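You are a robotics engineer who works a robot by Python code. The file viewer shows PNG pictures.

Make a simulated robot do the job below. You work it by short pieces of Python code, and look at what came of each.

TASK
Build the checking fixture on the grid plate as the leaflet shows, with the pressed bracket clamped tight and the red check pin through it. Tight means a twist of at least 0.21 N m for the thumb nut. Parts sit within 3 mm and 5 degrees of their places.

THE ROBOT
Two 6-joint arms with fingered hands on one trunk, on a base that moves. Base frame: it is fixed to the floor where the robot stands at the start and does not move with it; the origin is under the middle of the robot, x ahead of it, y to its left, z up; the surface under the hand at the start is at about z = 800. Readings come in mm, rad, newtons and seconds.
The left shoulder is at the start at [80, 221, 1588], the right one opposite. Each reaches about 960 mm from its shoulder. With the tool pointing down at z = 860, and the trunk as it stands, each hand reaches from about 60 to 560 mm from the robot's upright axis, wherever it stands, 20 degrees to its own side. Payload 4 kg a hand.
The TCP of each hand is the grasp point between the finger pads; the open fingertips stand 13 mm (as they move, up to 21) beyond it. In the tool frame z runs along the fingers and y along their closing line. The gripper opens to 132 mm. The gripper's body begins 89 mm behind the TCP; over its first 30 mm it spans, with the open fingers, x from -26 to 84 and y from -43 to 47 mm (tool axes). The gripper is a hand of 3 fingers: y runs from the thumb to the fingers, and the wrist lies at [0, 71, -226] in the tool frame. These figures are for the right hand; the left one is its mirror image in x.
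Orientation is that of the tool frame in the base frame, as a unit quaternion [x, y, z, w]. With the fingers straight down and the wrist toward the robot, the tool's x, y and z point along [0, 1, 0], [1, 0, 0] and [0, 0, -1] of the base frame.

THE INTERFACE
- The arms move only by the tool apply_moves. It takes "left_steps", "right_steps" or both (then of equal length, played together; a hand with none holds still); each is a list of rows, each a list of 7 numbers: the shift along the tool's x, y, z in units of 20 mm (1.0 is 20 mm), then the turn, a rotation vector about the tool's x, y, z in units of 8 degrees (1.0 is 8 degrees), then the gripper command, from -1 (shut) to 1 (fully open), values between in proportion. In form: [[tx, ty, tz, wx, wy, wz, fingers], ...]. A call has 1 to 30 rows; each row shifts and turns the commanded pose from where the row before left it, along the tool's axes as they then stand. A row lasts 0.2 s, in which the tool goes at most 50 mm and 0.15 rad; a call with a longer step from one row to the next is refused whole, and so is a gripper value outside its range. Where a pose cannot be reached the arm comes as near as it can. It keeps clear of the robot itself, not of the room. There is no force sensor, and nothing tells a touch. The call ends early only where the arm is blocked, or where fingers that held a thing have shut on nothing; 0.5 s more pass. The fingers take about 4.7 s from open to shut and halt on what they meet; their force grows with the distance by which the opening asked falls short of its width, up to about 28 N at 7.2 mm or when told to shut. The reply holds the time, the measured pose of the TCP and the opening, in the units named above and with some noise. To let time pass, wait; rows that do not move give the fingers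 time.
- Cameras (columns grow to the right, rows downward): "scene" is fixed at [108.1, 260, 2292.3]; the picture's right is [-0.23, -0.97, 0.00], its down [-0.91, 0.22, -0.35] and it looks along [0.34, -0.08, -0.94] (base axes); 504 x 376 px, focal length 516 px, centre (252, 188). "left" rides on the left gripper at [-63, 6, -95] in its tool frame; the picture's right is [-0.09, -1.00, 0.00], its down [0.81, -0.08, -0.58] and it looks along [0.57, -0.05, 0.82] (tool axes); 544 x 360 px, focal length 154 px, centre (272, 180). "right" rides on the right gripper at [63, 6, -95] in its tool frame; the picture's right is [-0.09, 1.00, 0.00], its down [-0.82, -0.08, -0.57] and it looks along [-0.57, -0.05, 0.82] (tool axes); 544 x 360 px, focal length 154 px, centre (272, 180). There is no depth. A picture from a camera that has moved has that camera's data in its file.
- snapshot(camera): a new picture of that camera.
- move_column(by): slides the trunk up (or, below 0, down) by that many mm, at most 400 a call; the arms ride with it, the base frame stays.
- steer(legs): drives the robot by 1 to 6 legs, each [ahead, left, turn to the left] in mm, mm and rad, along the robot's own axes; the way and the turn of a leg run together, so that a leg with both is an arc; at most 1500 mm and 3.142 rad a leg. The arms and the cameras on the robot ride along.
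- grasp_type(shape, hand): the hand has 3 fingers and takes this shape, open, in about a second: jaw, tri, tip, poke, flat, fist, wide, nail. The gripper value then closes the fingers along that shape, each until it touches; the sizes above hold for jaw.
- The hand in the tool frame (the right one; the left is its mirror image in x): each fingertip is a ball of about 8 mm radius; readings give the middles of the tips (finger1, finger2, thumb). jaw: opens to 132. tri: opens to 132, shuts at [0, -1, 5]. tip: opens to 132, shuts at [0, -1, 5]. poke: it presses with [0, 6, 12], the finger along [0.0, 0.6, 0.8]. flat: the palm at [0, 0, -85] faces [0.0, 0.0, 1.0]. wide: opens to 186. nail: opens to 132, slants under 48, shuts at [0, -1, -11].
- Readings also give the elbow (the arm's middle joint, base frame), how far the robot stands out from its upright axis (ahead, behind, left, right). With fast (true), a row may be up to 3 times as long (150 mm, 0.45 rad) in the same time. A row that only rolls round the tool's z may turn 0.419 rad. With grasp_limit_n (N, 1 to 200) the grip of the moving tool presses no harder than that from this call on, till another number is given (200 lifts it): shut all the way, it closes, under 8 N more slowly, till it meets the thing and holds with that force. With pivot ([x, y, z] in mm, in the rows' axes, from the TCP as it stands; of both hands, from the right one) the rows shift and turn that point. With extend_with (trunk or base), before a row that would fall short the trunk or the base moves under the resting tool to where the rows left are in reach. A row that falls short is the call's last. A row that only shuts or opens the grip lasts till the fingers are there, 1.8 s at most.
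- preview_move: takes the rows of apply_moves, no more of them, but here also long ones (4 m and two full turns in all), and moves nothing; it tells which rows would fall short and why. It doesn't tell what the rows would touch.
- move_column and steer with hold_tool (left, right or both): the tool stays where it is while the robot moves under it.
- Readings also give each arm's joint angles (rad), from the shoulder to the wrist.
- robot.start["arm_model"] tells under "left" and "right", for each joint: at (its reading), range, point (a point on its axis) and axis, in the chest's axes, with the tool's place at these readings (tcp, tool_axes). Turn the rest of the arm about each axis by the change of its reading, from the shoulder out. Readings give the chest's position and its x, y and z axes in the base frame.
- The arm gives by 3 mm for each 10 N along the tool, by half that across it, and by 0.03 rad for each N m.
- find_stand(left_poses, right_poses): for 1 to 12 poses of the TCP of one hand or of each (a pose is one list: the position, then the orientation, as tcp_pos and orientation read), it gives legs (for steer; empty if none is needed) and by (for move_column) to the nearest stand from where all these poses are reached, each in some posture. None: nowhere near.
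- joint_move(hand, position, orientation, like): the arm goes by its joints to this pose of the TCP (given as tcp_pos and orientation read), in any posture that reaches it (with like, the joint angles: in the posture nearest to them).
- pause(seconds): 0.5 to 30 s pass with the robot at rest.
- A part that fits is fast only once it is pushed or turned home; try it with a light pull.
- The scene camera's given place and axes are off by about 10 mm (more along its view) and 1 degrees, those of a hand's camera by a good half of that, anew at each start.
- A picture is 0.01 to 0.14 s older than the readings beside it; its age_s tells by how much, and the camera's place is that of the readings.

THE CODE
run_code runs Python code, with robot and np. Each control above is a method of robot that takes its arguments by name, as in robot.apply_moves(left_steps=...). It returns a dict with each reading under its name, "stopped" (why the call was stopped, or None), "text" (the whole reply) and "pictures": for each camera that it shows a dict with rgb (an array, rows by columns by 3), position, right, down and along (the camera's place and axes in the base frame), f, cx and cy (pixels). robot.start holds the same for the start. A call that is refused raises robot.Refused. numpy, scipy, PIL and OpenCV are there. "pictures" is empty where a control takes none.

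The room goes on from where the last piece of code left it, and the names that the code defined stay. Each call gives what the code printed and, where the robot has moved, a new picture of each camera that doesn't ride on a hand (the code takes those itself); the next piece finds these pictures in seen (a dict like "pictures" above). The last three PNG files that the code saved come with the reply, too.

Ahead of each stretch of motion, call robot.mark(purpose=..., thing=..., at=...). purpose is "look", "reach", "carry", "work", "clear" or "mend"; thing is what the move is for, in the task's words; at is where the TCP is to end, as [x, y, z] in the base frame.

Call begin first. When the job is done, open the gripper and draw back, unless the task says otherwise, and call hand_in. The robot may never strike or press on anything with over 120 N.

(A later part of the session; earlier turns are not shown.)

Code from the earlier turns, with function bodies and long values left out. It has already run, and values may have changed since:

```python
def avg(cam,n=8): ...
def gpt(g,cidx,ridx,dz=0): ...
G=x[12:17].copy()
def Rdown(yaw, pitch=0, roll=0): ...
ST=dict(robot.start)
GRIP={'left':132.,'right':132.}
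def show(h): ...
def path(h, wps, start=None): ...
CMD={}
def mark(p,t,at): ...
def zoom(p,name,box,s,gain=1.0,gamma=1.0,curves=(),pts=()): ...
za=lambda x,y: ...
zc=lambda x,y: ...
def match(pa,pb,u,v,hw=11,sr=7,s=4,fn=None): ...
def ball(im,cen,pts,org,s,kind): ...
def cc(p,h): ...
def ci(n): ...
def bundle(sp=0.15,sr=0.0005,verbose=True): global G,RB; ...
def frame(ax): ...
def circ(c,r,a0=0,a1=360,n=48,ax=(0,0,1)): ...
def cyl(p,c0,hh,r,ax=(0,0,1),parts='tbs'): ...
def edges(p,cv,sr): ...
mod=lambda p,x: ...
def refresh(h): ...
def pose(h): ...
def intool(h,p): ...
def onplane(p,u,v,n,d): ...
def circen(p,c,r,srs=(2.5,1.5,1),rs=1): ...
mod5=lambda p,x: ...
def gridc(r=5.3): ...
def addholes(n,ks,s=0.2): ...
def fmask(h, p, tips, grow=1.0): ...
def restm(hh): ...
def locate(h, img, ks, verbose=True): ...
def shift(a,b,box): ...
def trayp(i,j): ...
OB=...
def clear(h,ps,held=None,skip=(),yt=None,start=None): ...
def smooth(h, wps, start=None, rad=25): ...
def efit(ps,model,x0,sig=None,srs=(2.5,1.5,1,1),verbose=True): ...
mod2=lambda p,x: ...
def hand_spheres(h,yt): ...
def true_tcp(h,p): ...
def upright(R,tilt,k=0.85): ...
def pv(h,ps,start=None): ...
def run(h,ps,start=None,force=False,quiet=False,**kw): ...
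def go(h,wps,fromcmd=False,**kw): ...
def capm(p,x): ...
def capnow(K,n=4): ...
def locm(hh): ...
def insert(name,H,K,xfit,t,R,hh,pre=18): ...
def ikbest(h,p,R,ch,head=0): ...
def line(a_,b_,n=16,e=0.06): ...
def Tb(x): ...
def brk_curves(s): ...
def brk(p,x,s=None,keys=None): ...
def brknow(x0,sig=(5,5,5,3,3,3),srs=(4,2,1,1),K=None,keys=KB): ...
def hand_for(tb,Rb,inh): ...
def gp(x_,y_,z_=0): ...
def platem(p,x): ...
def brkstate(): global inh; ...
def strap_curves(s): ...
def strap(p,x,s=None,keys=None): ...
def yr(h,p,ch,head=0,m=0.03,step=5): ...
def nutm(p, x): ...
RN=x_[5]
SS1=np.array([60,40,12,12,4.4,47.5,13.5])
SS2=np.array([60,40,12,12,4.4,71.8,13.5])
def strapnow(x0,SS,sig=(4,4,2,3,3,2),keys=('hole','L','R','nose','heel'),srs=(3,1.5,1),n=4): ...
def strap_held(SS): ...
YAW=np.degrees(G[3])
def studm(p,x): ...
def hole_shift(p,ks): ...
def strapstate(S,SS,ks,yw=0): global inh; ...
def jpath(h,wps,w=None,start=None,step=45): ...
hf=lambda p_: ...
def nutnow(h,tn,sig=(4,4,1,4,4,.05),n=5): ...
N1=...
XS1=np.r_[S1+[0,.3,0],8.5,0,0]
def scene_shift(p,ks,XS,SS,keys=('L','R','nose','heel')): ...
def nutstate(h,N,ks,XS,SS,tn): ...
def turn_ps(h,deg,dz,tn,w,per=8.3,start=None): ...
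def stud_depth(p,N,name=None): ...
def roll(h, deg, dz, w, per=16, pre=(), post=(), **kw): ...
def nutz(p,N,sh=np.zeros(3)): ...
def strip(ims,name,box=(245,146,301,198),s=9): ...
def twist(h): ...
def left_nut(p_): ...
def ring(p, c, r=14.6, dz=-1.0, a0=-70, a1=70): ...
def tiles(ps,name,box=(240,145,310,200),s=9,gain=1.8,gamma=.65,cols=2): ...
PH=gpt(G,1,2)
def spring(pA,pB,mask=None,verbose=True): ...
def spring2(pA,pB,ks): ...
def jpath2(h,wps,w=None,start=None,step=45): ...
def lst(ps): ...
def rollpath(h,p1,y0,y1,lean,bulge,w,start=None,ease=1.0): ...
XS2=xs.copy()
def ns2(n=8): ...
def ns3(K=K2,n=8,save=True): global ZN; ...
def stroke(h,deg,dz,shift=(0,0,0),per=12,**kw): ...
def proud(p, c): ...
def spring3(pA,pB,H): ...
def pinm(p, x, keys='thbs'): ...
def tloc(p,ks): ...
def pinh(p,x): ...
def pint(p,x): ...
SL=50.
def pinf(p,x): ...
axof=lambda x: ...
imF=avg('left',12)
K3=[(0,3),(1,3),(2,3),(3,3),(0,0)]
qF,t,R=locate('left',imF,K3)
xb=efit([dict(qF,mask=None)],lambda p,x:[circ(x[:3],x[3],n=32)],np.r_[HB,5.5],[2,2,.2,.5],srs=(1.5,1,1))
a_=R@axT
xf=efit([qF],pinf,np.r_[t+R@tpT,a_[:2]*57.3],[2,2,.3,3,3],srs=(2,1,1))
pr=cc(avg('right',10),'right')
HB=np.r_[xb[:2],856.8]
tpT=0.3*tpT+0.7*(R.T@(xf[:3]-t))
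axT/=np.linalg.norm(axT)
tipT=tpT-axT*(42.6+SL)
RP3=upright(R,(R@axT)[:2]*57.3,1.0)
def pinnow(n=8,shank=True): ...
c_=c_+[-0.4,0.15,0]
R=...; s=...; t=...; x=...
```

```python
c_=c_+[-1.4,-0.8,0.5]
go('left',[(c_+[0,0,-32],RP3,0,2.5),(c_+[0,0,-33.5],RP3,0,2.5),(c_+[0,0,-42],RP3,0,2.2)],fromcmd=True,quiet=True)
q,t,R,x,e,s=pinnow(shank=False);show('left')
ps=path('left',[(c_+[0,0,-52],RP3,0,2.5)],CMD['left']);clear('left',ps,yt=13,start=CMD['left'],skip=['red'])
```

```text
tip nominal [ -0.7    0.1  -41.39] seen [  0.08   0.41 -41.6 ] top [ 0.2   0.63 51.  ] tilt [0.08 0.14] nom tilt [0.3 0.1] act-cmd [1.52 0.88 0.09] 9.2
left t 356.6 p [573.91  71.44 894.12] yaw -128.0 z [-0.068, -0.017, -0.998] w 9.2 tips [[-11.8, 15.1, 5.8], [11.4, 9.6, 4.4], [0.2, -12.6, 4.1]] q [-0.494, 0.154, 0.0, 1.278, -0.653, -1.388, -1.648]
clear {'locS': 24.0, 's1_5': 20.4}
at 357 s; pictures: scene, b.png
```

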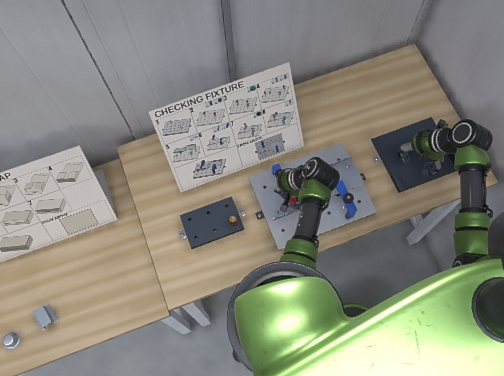

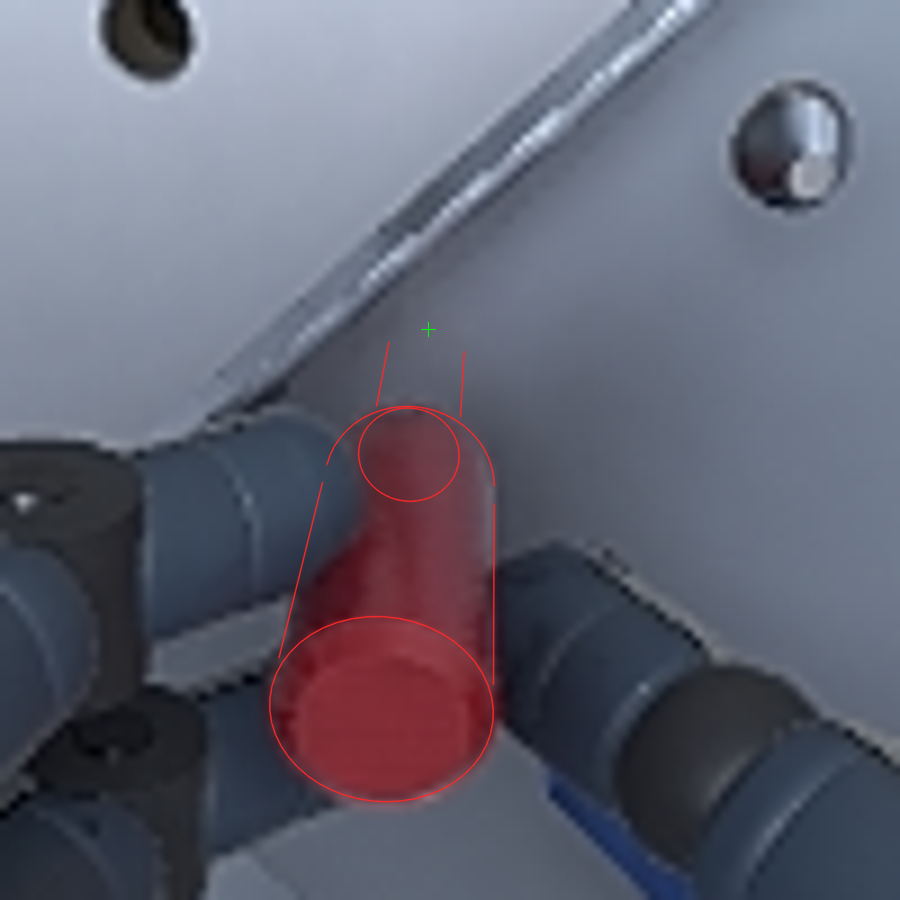

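```python
go('left',[(c_+[0,0,-54.5],RP3,0,2.5)],fromcmd=True,quiet=True)
q,t,R,x,e,s=pinnow(shank=False);show('left')
```

```text
tip nominal [ -0.34  -1.11 -51.67] seen [  0.57   0.   -51.55] top [ 0.21 -1.   41.04] tilt [-0.22 -0.62] nom tilt [-0.02  0.15] act-cmd [ 1.43 -0.25  2.33] 9.4
left t 357.8 p [574.66  71.04 884.82] yaw -128.0 z [-0.062, -0.018, -0.998] w 9.4 tips [[-11.8, 15.1, 5.8], [11.4, 9.6, 4.4], [0.1, -10.5, 2.8]] q [-0.496, 0.164, 0.0, 1.23, -0.658, -1.36, -1.623]
at 358 s; pictures: scene, b.png
```

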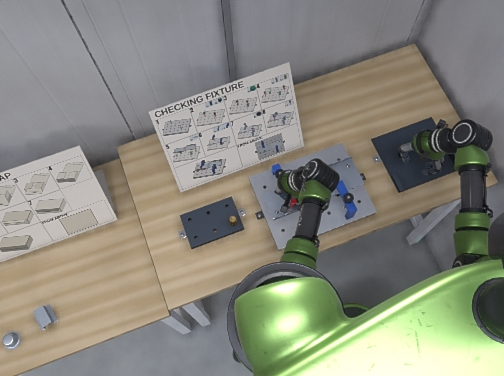

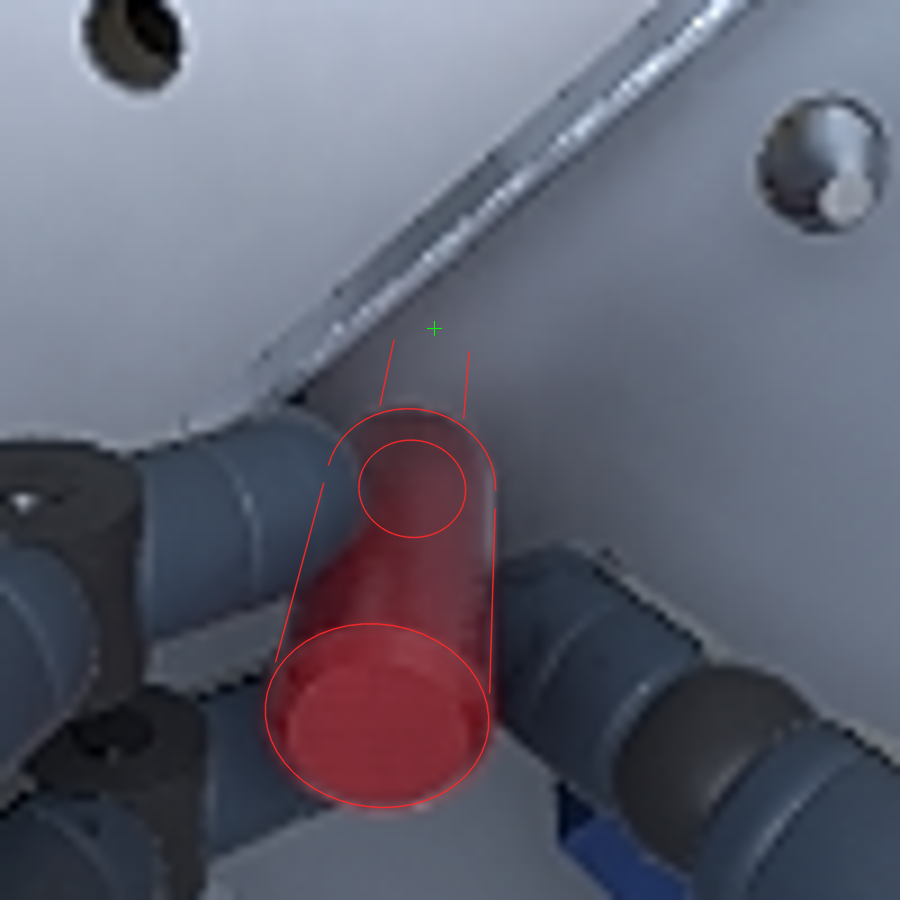

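```python
OB['red']=(PH[0],PH[1],857,901,9)
PE=np.array([490,210,960.]);RE=Rdown(-140)
mark('clear','red check pin',PE)
t,R=pose('left');CMD['left']=(t-[0,0,2],R);GRIP['left']=42
ps=smooth('left',[(t+[-1,0,52],R,50,16),(PE,RE,132,24)],start=CMD['left'],rad=18)
ps=[(CMD['left'][0],R,42)]+ps+[(PE,RE,132)]
clear('left',ps,start=CMD['left'])
run('left',ps,CMD['left'],grasp_limit_n=200)
imG=avg('left',16);qG=cc(imG,'left')
zoom(qG,'l.png',(130,120,420,340),4,gain=1.1,gamma=0.85)
sc=avg('scene',12);zoom(sc,'s.png',(160,60,480,280),4)
```

```text
clear {'locS': 18.8, 'red': 10.3, 'restS': 21.6, 's1_5': 14.7}
check left 12 rows margin 0.54 err 0.0000 maxdq 0.10 [-0.2  -0.28  1.91 -0.57 -1.2  -2.15]
left t 361.4 p [489.5  209.77 959.51] yaw -140.0 z [-0.003, -0.005, -1.0] w 130.9 tips [[-12.5, 74.6, 5.5], [12.2, 74.4, 4.9], [0.2, -75.4, 4.0]] q [-0.213, -0.288, 0.0, 1.913, -0.567, -1.211, -2.142]
   err [-0.5  -0.23 -0.49] [-0.31  0.18 -0.01]
at 361 s; pictures: scene, l.png, s.png
```

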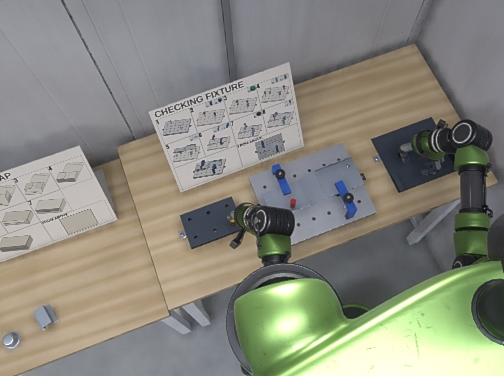

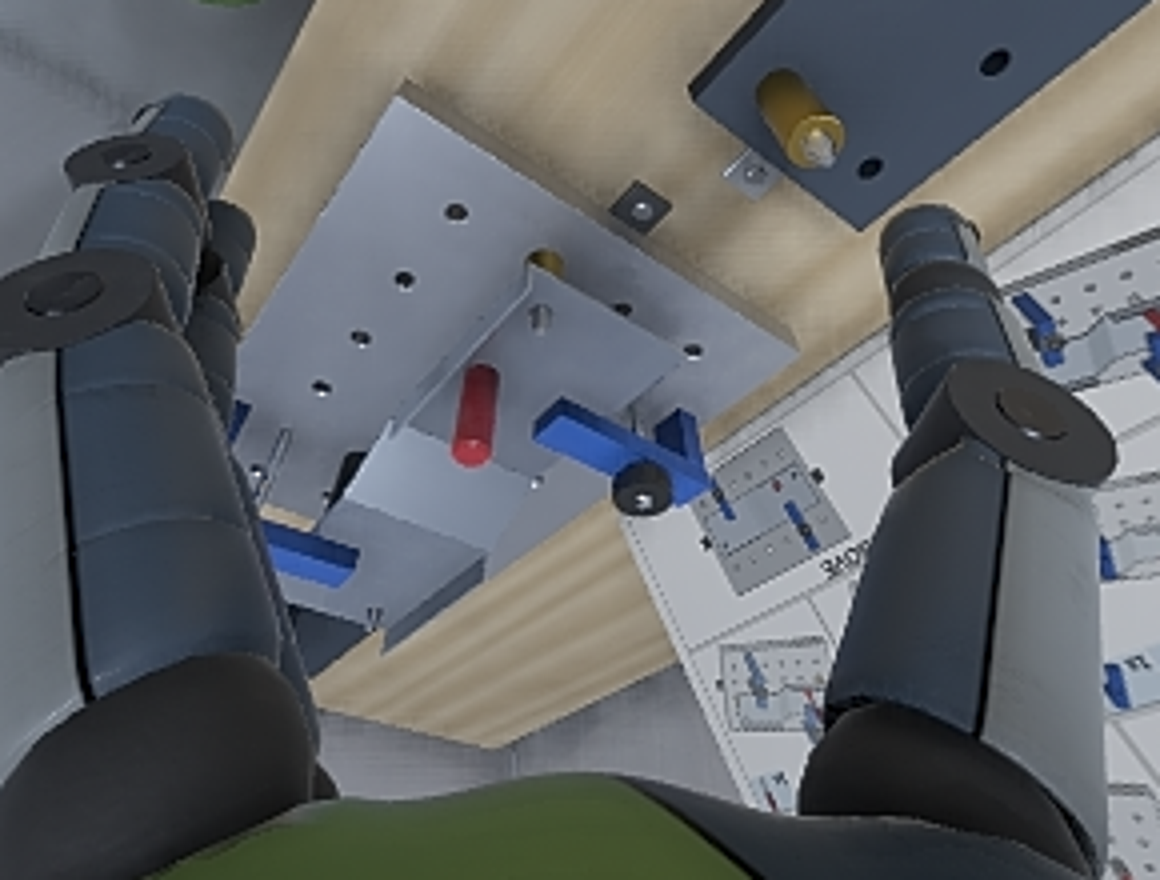

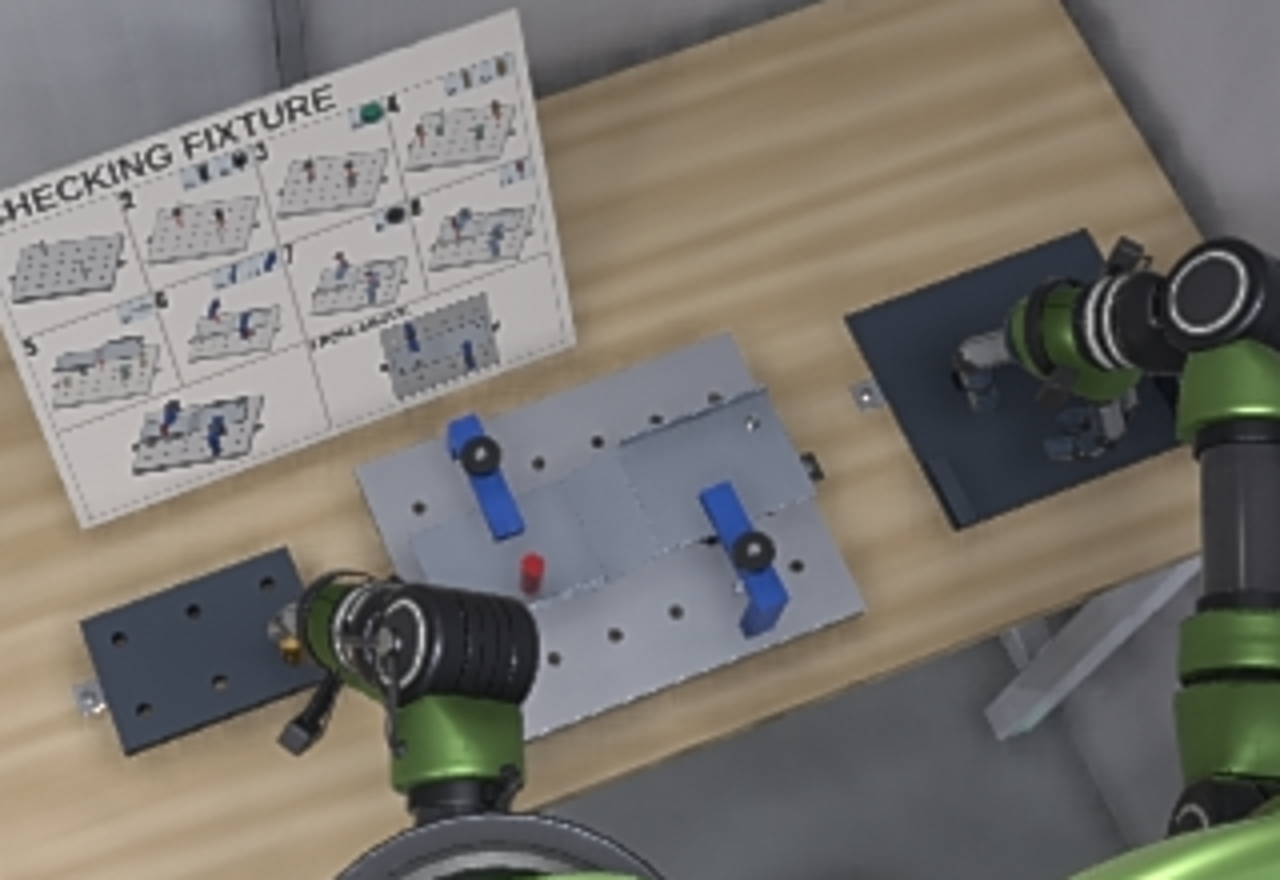

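```python
qG,t,R=locate('left',imG,[(0,3),(1,3),(2,3),(3,3),(0,0)])
xq=efit([qG],lambda p,x:pinf(p,x)[:4],np.r_[HB[:2],899,0,0],[.3,.3,3,1,1],srs=(2,1,1));print('handle bottom z',xq[2]-42.6)
x1=efit([qG],lambda p,x:strap({},x,SS1,('L','R','nose','heel')),XS1,[.7,.7,.7,4,.1,.1],srs=(1.5,1,1));print('strap1 yaw off',x1[3]-YAW,'xy off',x1[:2]-gpt(G,1,0)[:2])
zoom(qG,'l.png',(180,170,320,295),8,gain=1.1,gamma=0.85,curves=pinf(qG,xq)[:4]+strap({},x1,SS1,('L','R','nose','heel'))+strap({},XS2-[0,0,.8,0,0,0],SS2,('L','R','nose'))+nutm(qG,np.r_[N1[:2],884.5,0,0,RN]))
```

```text
pose shift [ 1.4  -1.95 -0.85] r 4.74
fit [572.17  67.94 899.4   -0.68   1.16] sd [0.2  0.25 0.24 0.34 0.36] n 90 med 0.25
handle bottom z 856.8031279468835
fit [669.8   81.15 868.33   7.52  -0.02   0.03] sd [0.41 0.37 0.37 0.36 0.1  0.09] n 64 med 0.11
strap1 yaw off -0.7366411982480878 xy off [-0.75 -0.94]
at 361 s; pictures: l.png
```

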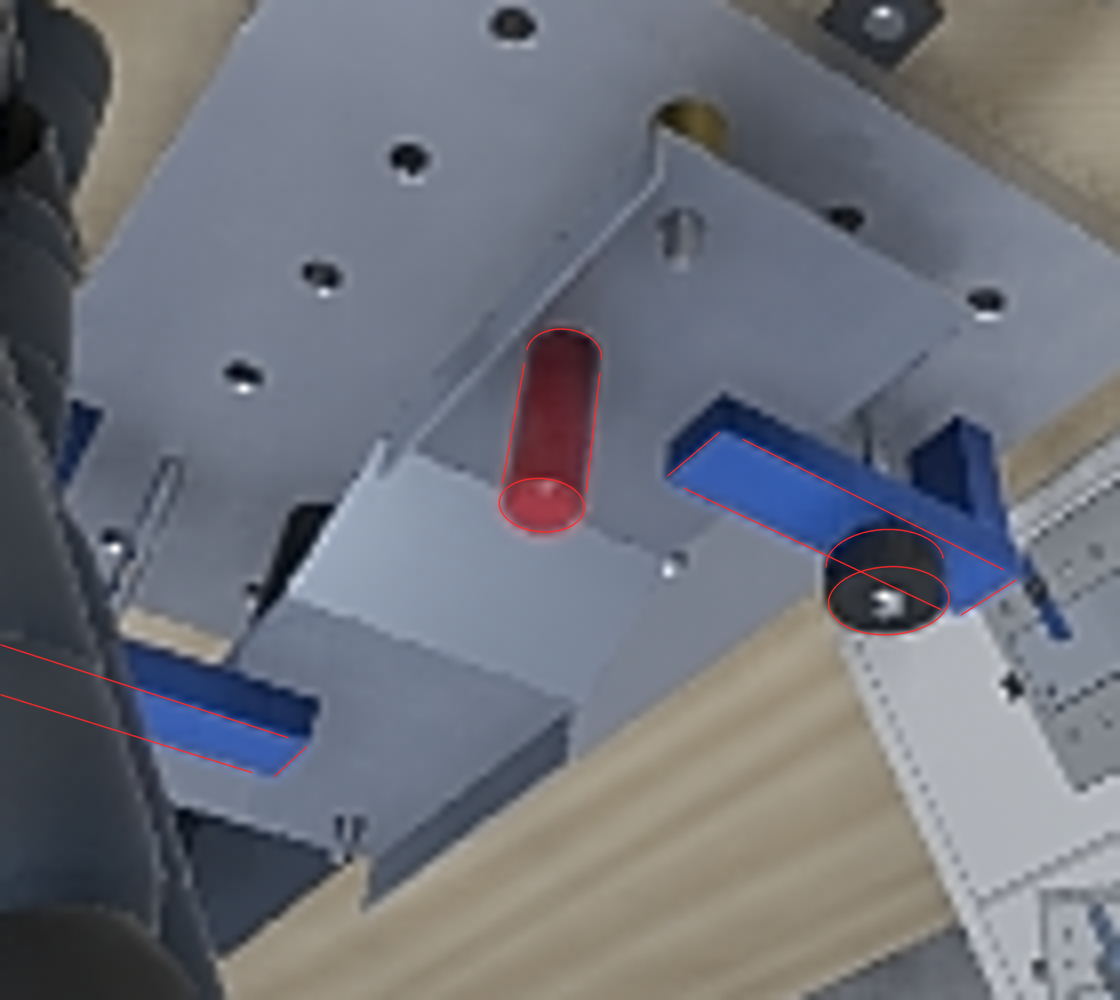

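Request:
hand_in()

```text
Handed in.
```

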